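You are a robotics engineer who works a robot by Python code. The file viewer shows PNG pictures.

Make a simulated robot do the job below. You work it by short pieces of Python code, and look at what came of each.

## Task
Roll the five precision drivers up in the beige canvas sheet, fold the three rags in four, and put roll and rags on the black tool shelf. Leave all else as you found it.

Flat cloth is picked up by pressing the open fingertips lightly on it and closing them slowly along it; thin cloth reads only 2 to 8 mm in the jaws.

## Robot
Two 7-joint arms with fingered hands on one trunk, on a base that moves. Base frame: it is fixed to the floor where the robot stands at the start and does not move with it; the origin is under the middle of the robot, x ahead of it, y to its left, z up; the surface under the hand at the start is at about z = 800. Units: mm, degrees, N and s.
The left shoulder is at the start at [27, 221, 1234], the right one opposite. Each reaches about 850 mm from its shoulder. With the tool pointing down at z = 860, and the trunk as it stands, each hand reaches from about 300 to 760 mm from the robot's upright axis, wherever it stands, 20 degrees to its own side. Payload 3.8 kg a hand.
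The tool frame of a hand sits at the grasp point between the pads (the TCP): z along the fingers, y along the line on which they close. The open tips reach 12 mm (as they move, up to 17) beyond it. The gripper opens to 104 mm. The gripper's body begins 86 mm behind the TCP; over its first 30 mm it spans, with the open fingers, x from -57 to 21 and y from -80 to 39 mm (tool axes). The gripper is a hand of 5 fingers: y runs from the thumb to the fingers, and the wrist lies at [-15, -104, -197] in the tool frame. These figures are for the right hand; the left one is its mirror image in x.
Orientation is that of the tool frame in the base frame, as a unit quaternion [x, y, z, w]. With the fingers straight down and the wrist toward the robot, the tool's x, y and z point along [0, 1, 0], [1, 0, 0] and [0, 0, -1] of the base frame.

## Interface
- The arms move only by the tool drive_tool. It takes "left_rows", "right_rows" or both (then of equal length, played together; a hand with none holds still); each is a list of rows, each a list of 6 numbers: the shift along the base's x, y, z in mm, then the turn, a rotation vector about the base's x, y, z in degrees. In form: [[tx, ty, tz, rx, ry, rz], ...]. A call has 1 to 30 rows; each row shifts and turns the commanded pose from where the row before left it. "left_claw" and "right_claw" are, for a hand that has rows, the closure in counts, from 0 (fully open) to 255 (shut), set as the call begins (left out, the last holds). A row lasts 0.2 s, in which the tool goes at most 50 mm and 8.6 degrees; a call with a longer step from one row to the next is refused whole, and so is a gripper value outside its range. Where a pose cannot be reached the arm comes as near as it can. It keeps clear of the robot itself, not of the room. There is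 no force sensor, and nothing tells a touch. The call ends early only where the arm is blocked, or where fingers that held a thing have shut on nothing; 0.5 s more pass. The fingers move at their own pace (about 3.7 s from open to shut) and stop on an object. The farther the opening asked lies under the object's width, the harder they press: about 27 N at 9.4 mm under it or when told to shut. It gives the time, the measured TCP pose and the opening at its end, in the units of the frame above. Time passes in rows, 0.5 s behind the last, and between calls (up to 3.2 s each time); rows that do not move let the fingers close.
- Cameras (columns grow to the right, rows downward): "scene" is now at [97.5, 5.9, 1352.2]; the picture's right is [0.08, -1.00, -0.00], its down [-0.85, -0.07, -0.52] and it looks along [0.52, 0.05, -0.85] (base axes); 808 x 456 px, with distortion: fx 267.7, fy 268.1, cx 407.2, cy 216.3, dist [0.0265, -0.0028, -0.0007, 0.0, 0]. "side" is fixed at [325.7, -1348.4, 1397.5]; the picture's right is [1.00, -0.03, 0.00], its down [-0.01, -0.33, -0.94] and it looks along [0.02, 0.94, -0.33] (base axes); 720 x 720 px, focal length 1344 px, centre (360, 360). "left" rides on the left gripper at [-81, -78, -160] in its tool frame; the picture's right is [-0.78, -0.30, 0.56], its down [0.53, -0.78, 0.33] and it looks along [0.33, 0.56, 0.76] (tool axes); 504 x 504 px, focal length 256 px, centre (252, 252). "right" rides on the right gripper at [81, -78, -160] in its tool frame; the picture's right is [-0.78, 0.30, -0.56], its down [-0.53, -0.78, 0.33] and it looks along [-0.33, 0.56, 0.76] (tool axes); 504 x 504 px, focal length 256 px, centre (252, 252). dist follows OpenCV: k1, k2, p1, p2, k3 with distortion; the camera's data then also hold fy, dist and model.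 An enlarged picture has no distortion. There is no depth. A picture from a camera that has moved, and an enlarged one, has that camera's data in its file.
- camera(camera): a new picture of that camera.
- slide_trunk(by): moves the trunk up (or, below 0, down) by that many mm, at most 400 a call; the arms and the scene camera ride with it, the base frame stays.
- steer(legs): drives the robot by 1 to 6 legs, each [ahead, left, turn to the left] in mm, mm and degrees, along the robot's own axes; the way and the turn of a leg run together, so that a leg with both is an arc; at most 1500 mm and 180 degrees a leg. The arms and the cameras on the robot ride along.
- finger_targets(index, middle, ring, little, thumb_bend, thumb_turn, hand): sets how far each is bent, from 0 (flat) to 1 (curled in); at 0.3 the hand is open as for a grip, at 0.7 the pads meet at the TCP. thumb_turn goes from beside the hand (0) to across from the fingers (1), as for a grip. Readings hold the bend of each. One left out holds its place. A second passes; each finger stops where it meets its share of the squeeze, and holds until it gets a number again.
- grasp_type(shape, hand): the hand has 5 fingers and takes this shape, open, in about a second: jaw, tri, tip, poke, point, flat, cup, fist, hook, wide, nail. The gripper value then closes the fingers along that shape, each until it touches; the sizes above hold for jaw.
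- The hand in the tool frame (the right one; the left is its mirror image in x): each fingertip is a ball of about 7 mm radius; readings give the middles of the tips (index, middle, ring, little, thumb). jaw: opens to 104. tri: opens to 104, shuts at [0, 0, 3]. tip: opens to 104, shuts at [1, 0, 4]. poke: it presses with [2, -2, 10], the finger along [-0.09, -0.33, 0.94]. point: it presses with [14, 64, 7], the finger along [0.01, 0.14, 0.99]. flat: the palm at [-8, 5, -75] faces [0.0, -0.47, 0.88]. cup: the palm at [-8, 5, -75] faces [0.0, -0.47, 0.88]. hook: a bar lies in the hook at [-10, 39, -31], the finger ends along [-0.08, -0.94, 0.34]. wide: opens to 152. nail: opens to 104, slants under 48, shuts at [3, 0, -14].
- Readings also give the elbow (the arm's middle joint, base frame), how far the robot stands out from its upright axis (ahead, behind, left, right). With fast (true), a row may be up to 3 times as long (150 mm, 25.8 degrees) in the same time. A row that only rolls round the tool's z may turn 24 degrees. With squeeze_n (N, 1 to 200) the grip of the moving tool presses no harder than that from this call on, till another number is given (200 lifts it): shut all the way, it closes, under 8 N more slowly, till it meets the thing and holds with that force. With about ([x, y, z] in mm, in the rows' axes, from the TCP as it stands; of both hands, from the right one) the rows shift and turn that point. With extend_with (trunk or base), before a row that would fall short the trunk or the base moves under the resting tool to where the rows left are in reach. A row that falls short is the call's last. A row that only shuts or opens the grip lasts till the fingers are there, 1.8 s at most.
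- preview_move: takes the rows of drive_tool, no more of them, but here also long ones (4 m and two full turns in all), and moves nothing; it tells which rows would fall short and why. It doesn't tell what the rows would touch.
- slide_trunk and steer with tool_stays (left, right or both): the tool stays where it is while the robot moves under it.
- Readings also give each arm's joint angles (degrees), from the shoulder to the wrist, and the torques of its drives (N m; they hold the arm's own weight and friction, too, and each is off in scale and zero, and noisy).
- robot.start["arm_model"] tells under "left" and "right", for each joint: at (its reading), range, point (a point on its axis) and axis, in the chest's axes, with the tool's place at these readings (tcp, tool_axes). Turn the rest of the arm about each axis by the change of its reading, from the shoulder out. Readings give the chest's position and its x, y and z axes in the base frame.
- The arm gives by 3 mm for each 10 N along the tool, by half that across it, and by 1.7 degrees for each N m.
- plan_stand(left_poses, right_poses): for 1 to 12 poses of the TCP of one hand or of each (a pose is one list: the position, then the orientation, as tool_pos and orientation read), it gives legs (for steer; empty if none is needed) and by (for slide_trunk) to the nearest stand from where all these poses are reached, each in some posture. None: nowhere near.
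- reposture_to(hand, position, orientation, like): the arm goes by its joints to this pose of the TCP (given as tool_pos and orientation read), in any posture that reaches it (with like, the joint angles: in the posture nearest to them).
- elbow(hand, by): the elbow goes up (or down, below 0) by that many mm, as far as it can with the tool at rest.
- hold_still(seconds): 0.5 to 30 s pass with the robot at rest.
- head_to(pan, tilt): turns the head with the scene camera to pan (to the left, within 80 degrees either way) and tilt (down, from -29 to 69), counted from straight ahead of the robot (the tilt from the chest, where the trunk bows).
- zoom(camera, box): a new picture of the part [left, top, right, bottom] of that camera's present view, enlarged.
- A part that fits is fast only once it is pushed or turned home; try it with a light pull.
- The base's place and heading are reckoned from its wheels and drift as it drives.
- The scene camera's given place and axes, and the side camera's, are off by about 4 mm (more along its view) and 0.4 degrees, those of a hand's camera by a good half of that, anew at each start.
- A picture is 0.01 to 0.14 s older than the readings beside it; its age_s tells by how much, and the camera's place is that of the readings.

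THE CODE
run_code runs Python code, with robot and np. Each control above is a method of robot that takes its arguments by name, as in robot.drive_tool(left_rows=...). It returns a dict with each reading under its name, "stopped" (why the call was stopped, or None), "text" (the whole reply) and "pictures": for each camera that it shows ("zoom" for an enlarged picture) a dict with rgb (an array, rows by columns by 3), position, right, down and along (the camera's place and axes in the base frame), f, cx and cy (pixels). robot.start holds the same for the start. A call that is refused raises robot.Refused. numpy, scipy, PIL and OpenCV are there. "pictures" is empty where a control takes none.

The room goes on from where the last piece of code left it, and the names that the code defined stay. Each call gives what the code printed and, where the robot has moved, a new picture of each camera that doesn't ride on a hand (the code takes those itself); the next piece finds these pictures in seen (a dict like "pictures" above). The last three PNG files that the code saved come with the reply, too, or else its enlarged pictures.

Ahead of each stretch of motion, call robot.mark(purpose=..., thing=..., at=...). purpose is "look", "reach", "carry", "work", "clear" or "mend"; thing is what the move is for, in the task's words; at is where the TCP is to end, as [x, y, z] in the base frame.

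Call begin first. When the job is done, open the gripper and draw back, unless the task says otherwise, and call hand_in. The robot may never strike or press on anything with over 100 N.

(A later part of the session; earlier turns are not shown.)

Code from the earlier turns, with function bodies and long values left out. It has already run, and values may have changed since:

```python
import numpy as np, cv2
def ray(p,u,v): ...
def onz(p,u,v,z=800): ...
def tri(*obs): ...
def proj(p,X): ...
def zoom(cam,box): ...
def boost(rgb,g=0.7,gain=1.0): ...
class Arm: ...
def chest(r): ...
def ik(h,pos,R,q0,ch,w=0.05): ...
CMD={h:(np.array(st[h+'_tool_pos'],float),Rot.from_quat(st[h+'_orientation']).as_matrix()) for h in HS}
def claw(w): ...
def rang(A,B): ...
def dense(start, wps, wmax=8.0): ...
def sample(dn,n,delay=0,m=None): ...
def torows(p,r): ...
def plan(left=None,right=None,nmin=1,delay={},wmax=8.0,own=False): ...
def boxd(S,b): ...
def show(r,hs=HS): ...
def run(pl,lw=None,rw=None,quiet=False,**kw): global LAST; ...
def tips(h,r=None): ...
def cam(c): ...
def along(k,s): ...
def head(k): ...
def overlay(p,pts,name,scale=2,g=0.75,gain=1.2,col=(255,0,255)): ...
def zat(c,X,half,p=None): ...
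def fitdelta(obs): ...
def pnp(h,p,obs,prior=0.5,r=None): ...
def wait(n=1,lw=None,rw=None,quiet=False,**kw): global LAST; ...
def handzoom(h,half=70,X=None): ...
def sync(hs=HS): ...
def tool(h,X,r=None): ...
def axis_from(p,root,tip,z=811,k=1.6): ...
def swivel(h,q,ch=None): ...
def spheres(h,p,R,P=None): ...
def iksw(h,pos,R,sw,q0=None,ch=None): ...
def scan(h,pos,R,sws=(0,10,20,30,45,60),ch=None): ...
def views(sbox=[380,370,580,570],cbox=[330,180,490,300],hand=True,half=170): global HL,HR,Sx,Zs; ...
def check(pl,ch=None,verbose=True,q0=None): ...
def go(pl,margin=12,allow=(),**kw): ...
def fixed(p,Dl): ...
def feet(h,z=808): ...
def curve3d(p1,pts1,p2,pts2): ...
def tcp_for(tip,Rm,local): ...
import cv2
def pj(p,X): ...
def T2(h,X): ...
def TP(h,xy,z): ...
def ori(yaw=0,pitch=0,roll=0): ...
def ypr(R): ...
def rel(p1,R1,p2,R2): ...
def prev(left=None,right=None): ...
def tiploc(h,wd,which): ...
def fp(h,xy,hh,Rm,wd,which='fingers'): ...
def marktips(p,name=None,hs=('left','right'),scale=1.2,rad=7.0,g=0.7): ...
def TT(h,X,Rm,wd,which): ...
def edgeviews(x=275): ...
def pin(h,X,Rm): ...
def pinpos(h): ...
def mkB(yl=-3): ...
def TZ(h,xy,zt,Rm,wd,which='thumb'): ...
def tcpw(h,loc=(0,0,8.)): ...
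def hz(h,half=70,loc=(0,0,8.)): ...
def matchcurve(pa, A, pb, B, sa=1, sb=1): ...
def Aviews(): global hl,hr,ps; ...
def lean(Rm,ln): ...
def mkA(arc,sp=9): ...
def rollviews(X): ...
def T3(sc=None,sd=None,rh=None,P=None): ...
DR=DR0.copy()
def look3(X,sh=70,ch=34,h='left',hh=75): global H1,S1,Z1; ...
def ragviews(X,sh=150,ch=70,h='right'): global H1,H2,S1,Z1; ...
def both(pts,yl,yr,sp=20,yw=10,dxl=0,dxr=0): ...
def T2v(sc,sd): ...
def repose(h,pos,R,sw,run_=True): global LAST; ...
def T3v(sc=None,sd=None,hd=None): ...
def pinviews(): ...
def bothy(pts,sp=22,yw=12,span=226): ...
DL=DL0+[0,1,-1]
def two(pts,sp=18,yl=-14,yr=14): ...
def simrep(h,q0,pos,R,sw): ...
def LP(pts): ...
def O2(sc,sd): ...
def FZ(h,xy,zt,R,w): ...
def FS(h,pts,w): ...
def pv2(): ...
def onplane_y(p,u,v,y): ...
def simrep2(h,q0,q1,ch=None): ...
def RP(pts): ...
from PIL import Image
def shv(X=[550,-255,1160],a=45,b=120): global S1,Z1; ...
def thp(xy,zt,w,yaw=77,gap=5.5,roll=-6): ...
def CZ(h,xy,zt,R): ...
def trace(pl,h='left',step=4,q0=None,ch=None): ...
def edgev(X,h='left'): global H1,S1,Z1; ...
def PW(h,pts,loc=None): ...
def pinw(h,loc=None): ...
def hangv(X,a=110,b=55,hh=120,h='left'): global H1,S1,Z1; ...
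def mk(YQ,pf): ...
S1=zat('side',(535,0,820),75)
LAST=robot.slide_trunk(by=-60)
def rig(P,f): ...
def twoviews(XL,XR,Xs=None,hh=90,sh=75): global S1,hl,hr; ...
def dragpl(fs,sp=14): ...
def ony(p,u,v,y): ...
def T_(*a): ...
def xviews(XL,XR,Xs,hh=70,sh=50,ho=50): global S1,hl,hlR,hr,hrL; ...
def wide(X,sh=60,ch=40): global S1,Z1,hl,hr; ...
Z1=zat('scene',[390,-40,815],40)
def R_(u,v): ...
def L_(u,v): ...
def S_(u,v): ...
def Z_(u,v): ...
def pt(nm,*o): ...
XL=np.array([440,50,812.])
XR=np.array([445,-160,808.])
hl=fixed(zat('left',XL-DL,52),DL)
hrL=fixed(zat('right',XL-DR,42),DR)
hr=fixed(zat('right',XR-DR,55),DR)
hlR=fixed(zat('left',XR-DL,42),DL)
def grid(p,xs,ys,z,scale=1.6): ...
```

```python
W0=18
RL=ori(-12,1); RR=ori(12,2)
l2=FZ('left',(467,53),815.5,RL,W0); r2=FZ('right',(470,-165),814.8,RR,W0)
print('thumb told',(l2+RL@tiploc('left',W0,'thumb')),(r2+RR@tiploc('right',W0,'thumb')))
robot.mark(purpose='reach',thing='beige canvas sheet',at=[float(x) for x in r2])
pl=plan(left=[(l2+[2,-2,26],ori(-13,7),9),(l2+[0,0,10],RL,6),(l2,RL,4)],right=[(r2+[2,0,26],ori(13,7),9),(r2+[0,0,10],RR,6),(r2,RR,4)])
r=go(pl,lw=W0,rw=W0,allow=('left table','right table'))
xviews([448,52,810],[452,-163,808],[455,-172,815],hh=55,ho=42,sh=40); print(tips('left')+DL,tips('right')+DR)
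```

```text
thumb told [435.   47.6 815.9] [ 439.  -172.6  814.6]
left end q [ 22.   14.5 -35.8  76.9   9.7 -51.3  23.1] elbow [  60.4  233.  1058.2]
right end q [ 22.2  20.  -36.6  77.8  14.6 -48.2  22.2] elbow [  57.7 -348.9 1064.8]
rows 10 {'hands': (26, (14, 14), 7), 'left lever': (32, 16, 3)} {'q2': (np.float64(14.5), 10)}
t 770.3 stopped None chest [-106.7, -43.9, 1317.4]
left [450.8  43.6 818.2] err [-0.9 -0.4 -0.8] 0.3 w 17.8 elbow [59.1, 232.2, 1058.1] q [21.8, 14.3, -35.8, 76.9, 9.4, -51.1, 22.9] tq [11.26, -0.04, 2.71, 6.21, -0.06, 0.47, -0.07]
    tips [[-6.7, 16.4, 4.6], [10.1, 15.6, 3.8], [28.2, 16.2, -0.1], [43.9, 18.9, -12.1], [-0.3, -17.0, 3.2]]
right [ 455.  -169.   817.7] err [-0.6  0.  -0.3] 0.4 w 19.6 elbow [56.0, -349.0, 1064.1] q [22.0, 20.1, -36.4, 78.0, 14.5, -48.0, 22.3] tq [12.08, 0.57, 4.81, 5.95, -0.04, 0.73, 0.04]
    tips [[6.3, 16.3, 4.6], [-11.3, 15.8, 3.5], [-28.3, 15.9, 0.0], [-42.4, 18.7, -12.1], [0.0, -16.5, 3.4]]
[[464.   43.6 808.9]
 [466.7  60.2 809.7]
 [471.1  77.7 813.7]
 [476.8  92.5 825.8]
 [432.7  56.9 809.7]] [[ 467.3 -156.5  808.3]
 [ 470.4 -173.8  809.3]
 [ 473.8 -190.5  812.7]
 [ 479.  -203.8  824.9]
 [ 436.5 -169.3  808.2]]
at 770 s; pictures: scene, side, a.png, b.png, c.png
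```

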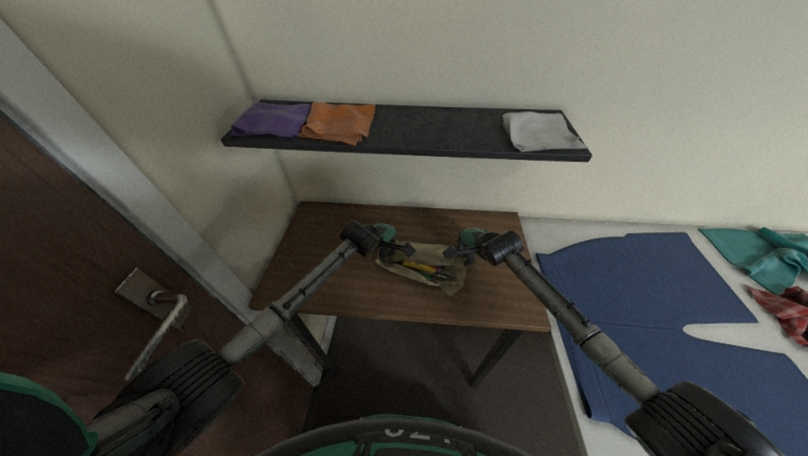

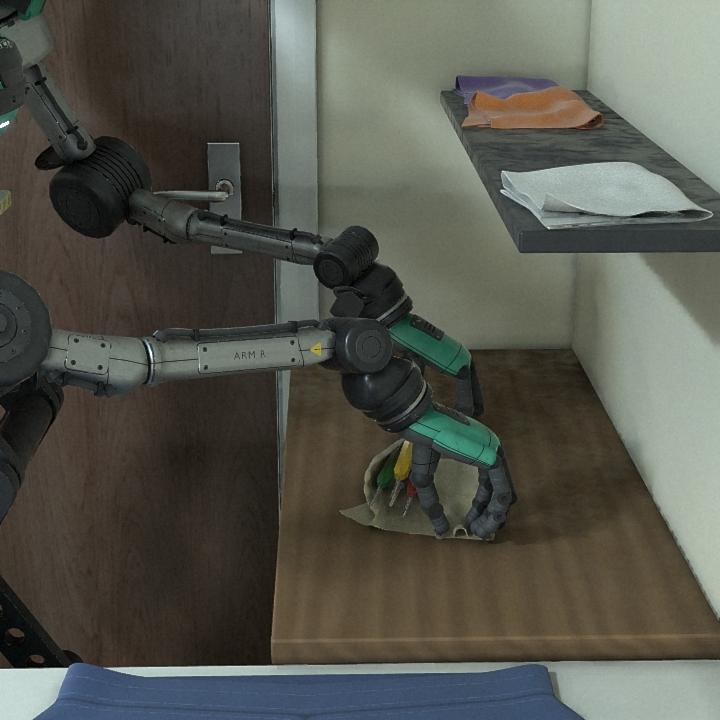

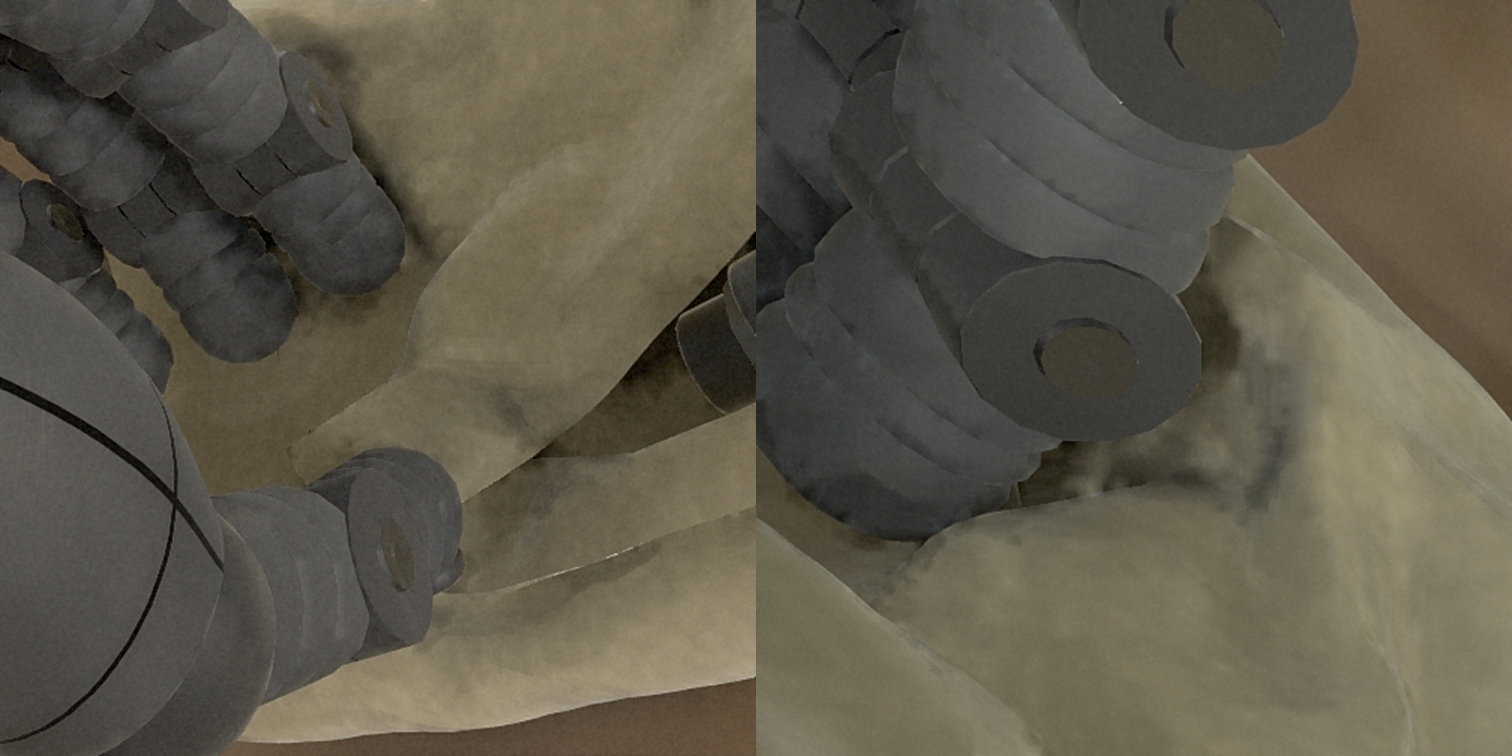

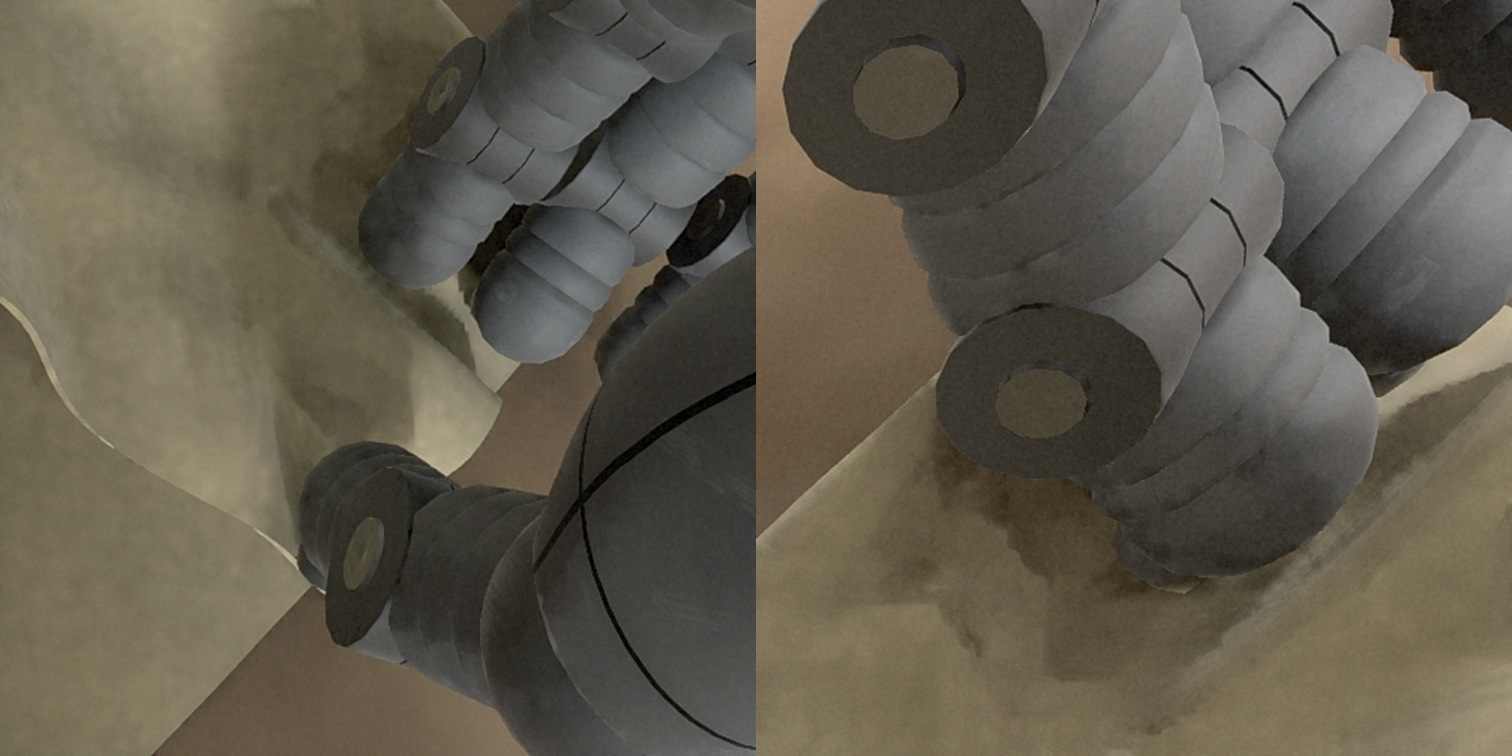

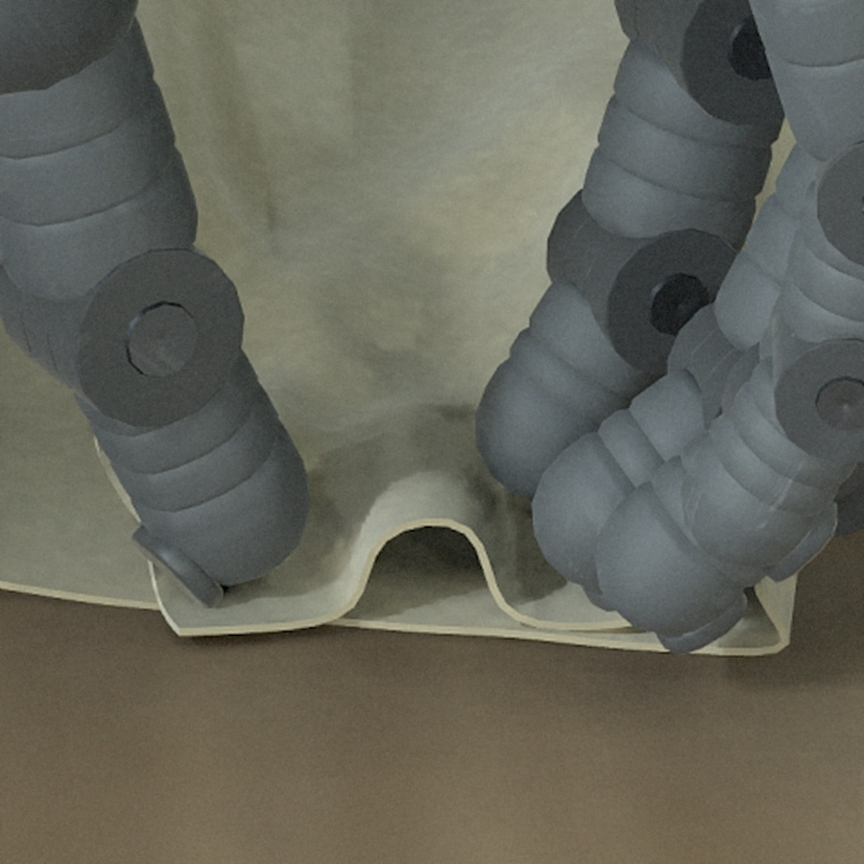

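```python
wait(5,lw=0,rw=0,squeeze_n=15)
if LAST['left_grip_width']>4 or LAST['right_grip_width']>4: wait(1,lw=0,rw=0,squeeze_n=15)
a=pinpos('left'); b=pinpos('right'); print(a,b)
robot.mark(purpose='work',thing='beige canvas sheet',at=[470.,-168.,845.])
r=go(two([(a+[1,0,9],b+[1,0,9],3,5),(a+[14,0,30],b+[14,0,30],7,7)],yl=-12,yr=12),allow=('left table','right table'))
xviews([452,40,818],[460,-155,818],[462,-172,820],hh=85,ho=55,sh=48)
```

```text
t 772.8 stopped None chest [-106.8, -44.0, 1317.4]
left [451.1  43.5 818.9] err [-0.6 -0.5 -0.1] 0.3 w 0.0 elbow [60.1, 232.0, 1058.0] q [21.9, 14.3, -35.7, 77.0, 9.4, -51.2, 22.9] tq [10.26, 0.62, 2.58, 5.63, -0.16, 0.3, -0.07]
    tips [[-2.7, 7.6, 5.0], [11.1, 0.3, 4.7], [28.1, 0.4, 0.5], [43.4, 1.5, -12.4], [1.1, -7.0, 4.0]]
right [ 454.8 -169.   817.6] err [-0.8  0.  -0.4] 0.4 w 0.0 elbow [56.0, -349.0, 1064.1] q [21.9, 20.1, -36.4, 78.0, 14.5, -48.0, 22.3] tq [12.44, 1.11, 5.04, 5.69, -0.13, 0.67, -0.01]
    tips [[6.0, 6.8, 5.1], [-11.5, -1.7, 3.5], [-27.7, 0.4, 0.8], [-42.3, 1.5, -12.5], [-1.6, -1.5, 3.3]]
[449.3  54.2 810. ] [ 452.3 -166.2  808.5]
left end q [ 20.7  15.7 -34.5  81.9   7.1 -49.1  24.4] elbow [  53.8  240.  1056.9]
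right end q [ 21.6  21.3 -35.2  82.2  12.9 -46.9  23.3] elbow [  53.9 -355.5 1065.5]
rows 7 {'hands': (26, (14, 14), 0), 'left lever': (38, 16, 6)} {'q2': (np.float64(14.3), 0)}
t 775.0 stopped None chest [-106.2, -44.0, 1317.4]
left [465.   43.9 848. ] err [-0.3 -0.2 -1.1] 0.2 w 0.0 elbow [54.0, 239.8, 1056.9] q [20.6, 15.7, -34.6, 81.8, 6.9, -49.1, 24.3] tq [11.61, -0.31, 2.96, 6.58, -0.26, 0.77, -0.01]
    tips [[-2.7, 7.6, 5.0], [11.1, 0.3, 4.7], [28.1, 0.4, 0.5], [43.4, 1.5, -12.4], [1.1, -7.0, 4.0]]
right [ 468.8 -169.   847.8] err [-0.5  0.1 -0.3] 0.4 w 0.0 elbow [53.9, -355.1, 1065.1] q [21.4, 21.2, -35.0, 82.3, 12.7, -47.3, 23.4] tq [12.82, 1.35, 5.27, 6.8, -0.02, 0.88, 0.0]
    tips [[6.0, 6.8, 5.1], [-11.5, -1.7, 3.5], [-27.7, 0.4, 0.8], [-42.3, 1.5, -12.5], [-0.9, -1.1, 2.2]]
at 775 s; pictures: scene, side, a.png, b.png, c.png
```

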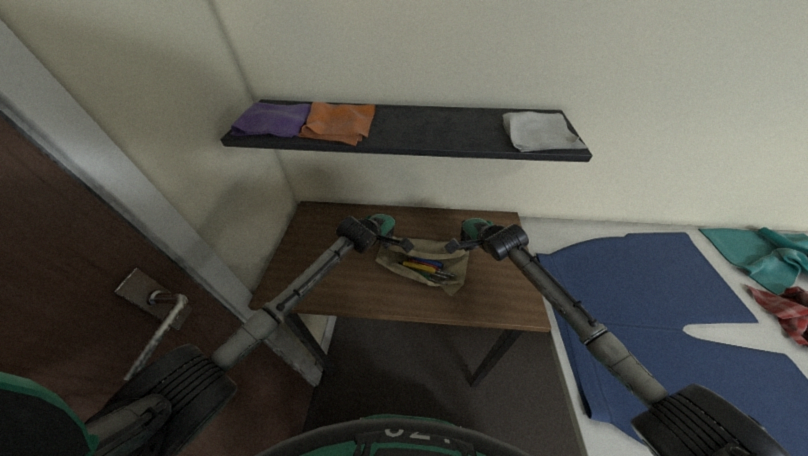

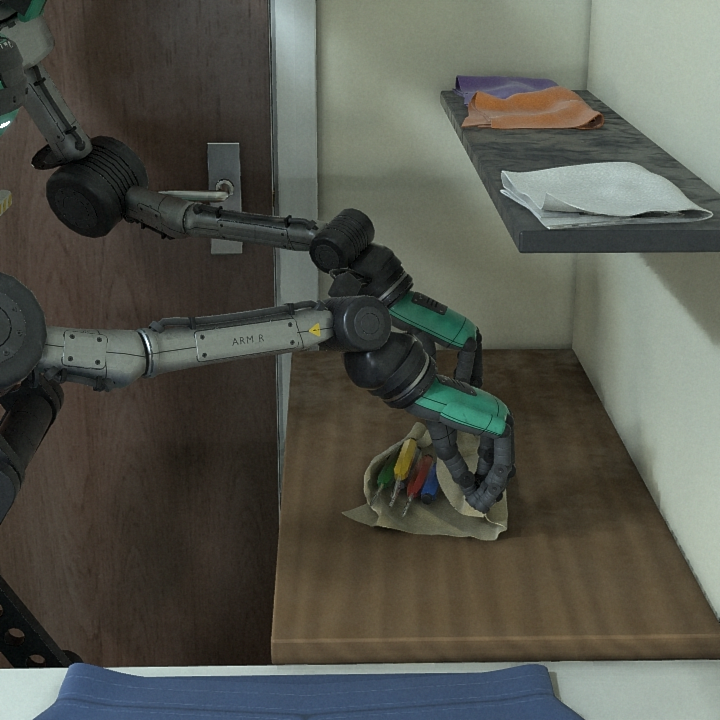

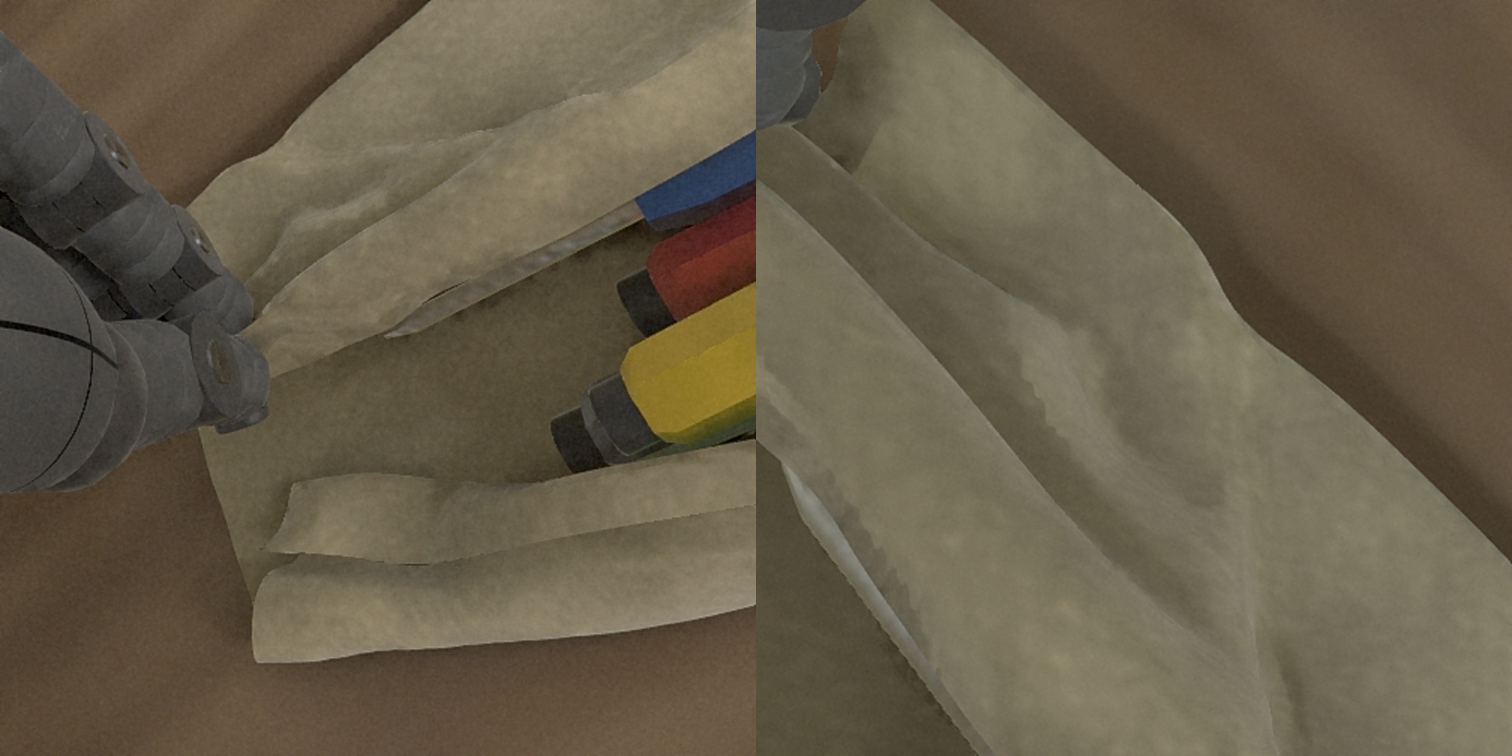

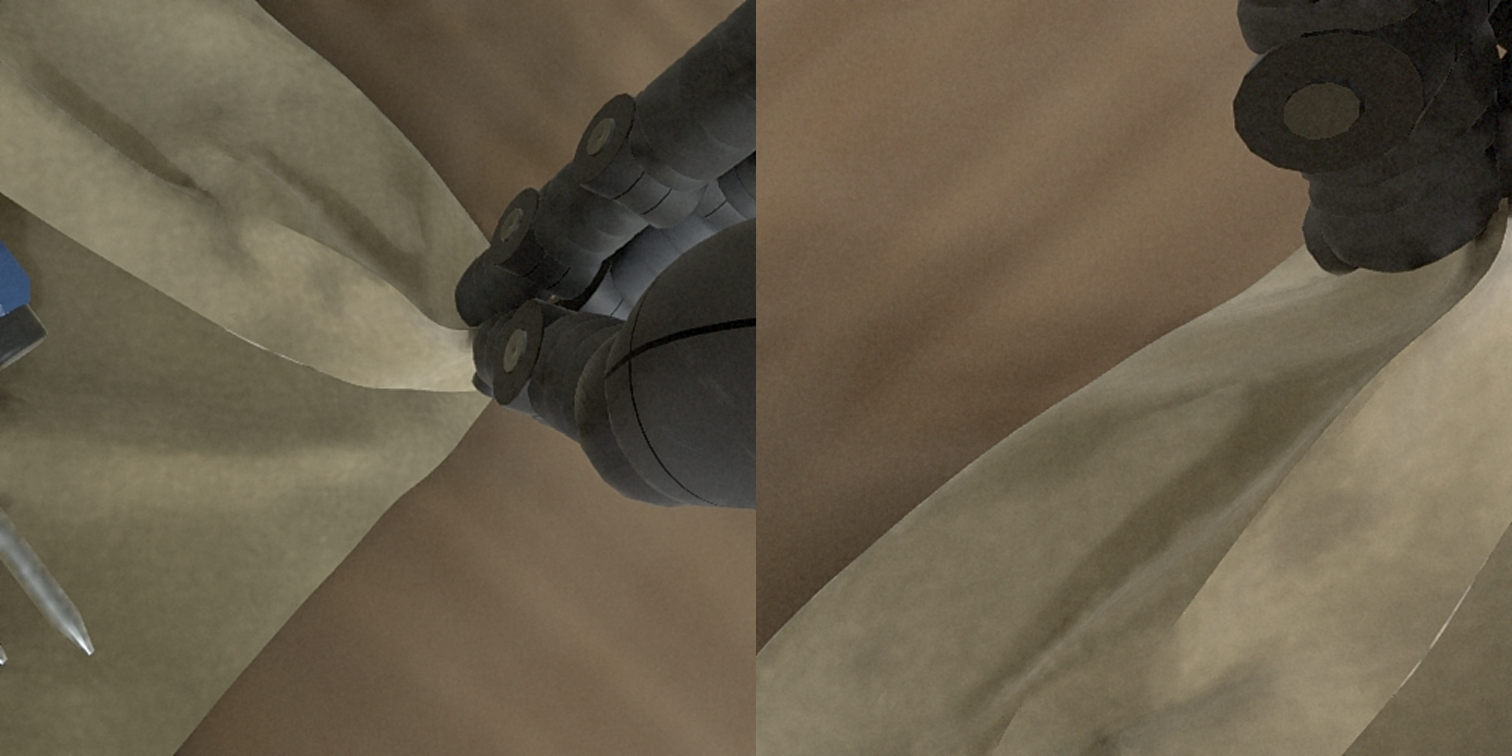

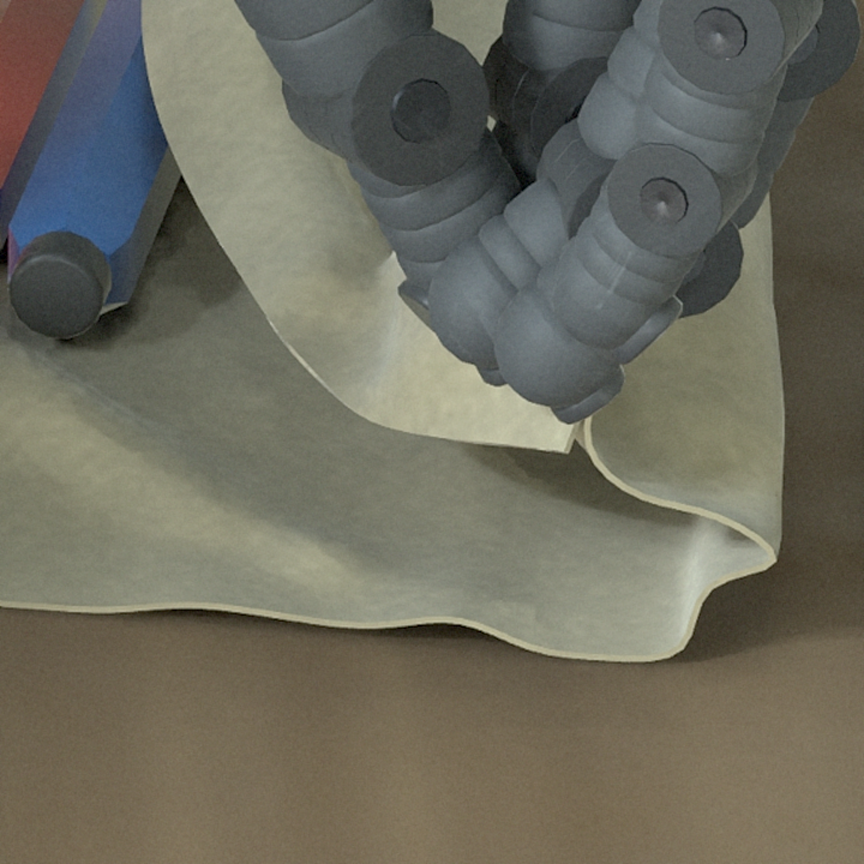

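```python
robot.mark(purpose='work',thing='beige canvas sheet',at=[535.,-172.,828.])
r=go(two([((495,55,850),(495,-168,848),8,10),((525,54,838),(520,-170,835),8,8),((540,53,821),(533,-171,819),7,6)],yl=-12,yr=12),allow=('left table','right table'))
wide([470,-55,810],sh=75,ch=46)
```

```text
left end q [ 35.8   7.4 -35.4  53.3  12.6 -38.   17.8] elbow [ 121.1  197.3 1091.9]
right end q [ 34.2  13.9 -36.8  57.7  19.  -37.6  15.5] elbow [ 111.5 -318.4 1090.1]
rows 13 {'hands': (33, (14, 14), 0), 'left lever': (39, 16, 1)} {'q2': (np.float64(7.4), 13)}
t 778.1 stopped None chest [-106.2, -43.9, 1317.4]
left [542.   42.2 828.4] err [ 0.  -0.7 -1.7] 0.3 w 0.0 elbow [121.1, 195.1, 1092.0] q [35.8, 6.9, -35.0, 52.9, 11.7, -38.1, 18.1] tq [14.72, -1.01, 2.48, 6.29, -0.1, 0.77, -0.04]
    tips [[-2.7, 7.6, 5.0], [11.1, 0.3, 4.7], [28.1, 0.4, 0.5], [43.4, 1.5, -12.4], [1.1, -7.0, 4.0]]
right [ 536.  -173.8  827.8] err [ 0.   0.1 -0.8] 0.2 w 0.0 elbow [111.0, -316.9, 1089.9] q [34.2, 13.7, -36.4, 57.5, 18.8, -37.7, 15.4] tq [15.52, -0.28, 4.76, 6.6, -0.03, 0.93, 0.04]
    tips [[5.7, 7.8, 5.4], [-11.5, -1.7, 3.5], [-27.7, 0.4, 0.8], [-42.3, 1.5, -12.5], [-0.5, 0.0, 1.7]]
at 782 s; pictures: scene, side, a.png, b.png, c.png
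```

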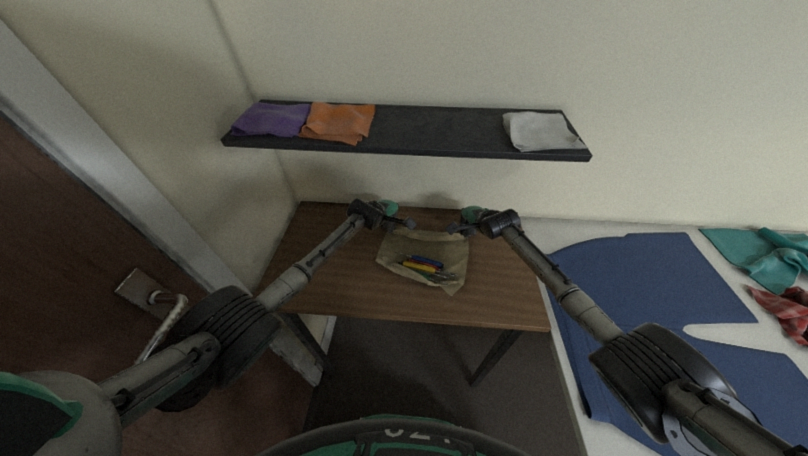

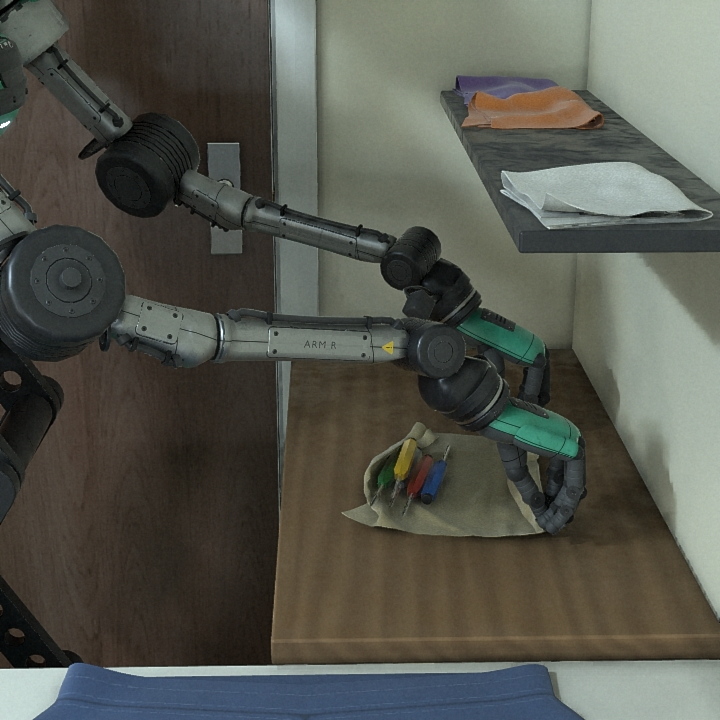

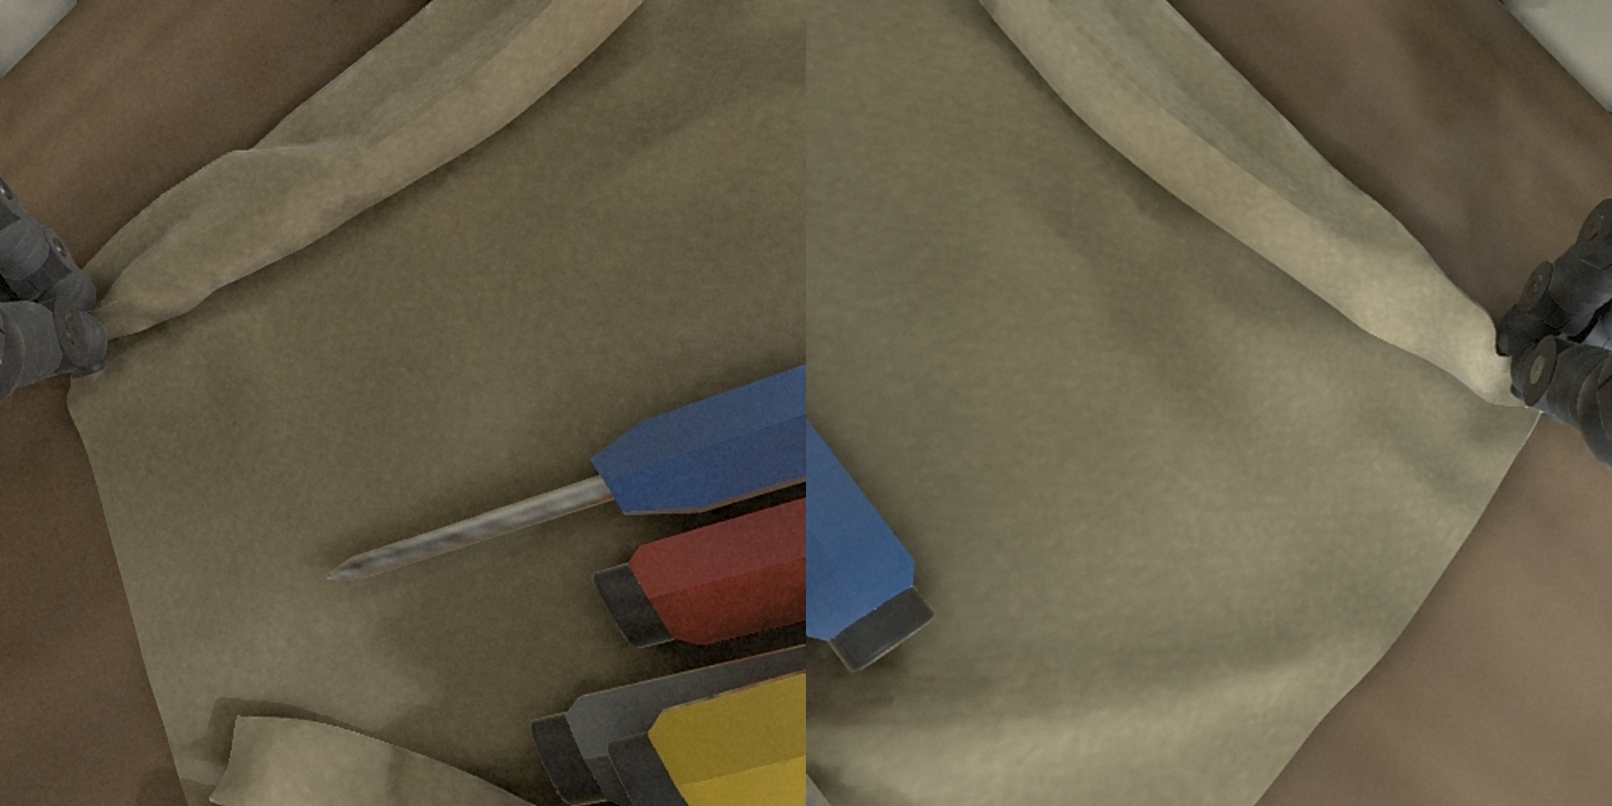

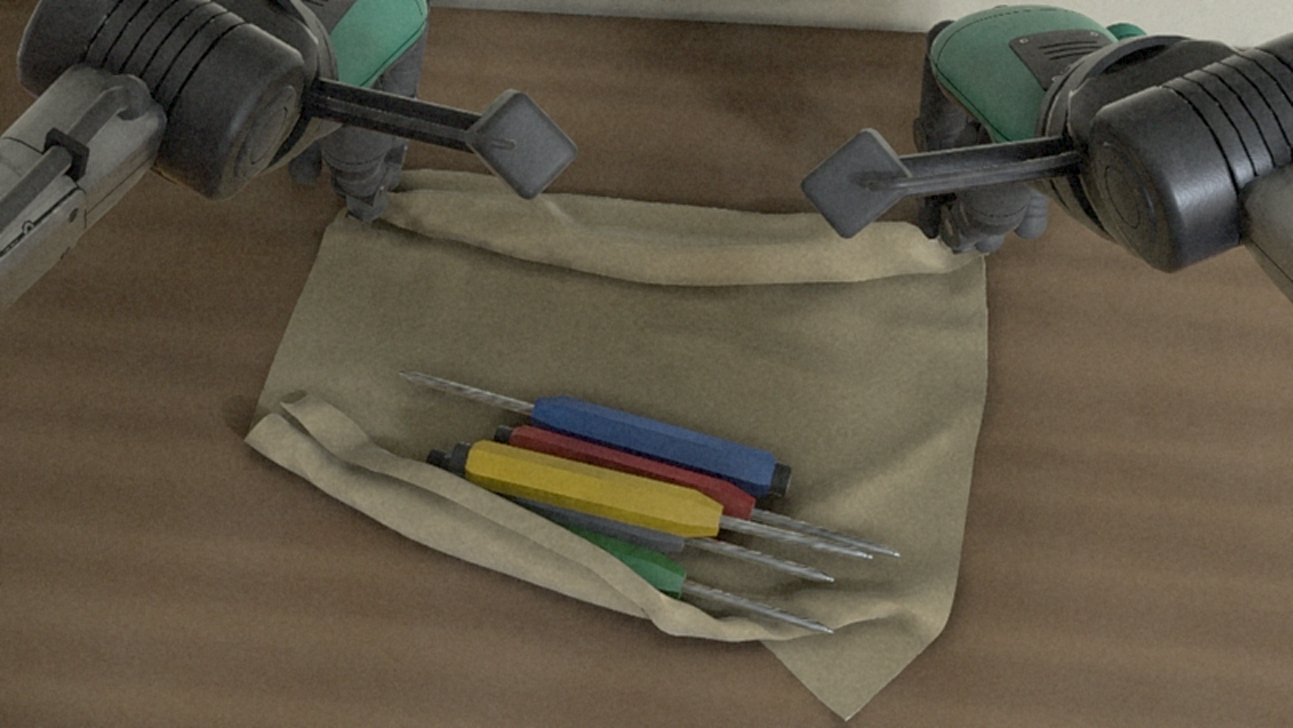

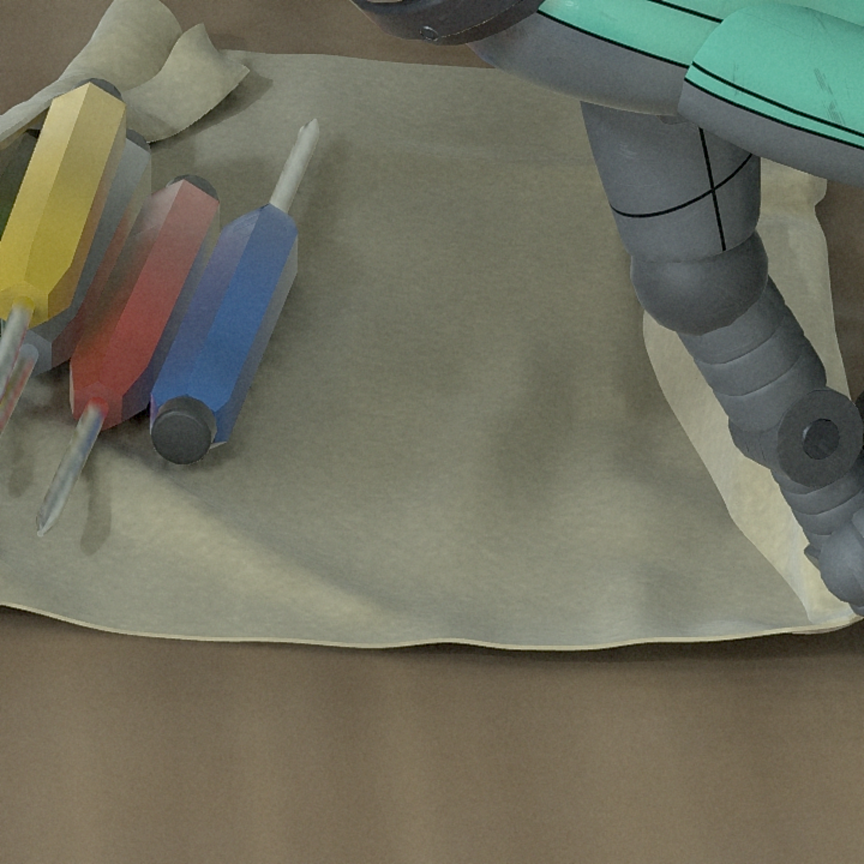

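```python
r=go(two([((552,54,820),(541,-173,818),10,5),((558,53,813),(545,-174,812),13,4)],yl=-12,yr=12),allow=('left table','right table'),quiet=True)
robot.mark(purpose='clear',thing='beige canvas sheet',at=[552.,-176.,822.])
pL,RL=CMD['left']; pR,RR=CMD['right']
# thumbs stay, fingers open away
r=go(plan(left=[(pL+RL[:,1]*8+[0,0,2],None,2.7)],right=[(pR+RR[:,1]*8+[0,0,2],None,2.7)]),lw=14,rw=14,allow=('left table','right table'))
xviews([548,48,810],[538,-168,808],[540,-175,815],hh=70,ho=50,sh=42); print(tips('left')+DL,tips('right')+DR)
```

```text
left end q [ 36.2   5.6 -34.4  47.3   9.  -27.7  19. ] elbow [ 123.3  188.8 1093.1]
right end q [ 32.9  13.2 -35.6  54.9  16.  -28.5  16.1] elbow [ 106.8 -315.5 1085.7]
rows 6 {'hands': (37, (14, 14), 0)} {'q2': (np.float64(5.6), 6)}
left end q [ 38.2   4.8 -34.6  44.6   9.9 -27.1  18.3] elbow [ 130.9  184.2 1099.5]
right end q [ 34.6  12.5 -36.   52.7  16.9 -28.3  15.4] elbow [ 114.  -311.5 1090.4]
rows 5 {'hands': (44, (14, 14), 4)} {'q2': (np.float64(4.8), 5)}
t 786.3 stopped None chest [-106.2, -43.9, 1317.4]
left [567.2  41.  825. ] err [ 0.  -0.4 -0.9] 0.3 w 15.9 elbow [130.0, 182.9, 1099.1] q [38.1, 4.5, -34.4, 44.3, 9.1, -27.0, 18.8] tq [15.26, -1.23, 2.07, 6.15, -0.03, 0.87, -0.08]
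    tips [[-6.5, 13.6, 3.1], [11.8, 13.9, 4.1], [26.9, 14.6, 1.0], [42.7, 16.4, -12.4], [-0.1, -14.8, 3.1]]
right [ 555.5 -175.4  824.5] err [ 0.3 -0.  -0.9] 0.3 w 15.8 elbow [114.0, -310.9, 1091.1] q [34.8, 12.4, -36.0, 52.4, 17.4, -28.3, 15.1] tq [15.92, -0.65, 4.25, 6.23, 0.15, 1.11, -0.03]
    tips [[5.3, 13.3, 4.3], [-10.9, 14.4, 4.2], [-28.3, 14.7, 0.6], [-42.7, 15.2, -11.4], [-0.1, -15.1, 3.4]]
[[578.   41.8 820.1]
 [582.3  59.6 819.2]
 [585.3  74.4 822.4]
 [587.3  90.1 835.9]
 [552.3  53.7 813.6]] [[ 565.5 -164.3  817.8]
 [ 569.9 -180.   818.1]
 [ 573.  -197.1  821.6]
 [ 573.9 -211.7  833.3]
 [ 539.4 -175.4  812.3]]
at 786 s; pictures: scene, side, a.png, b.png, c.png
```

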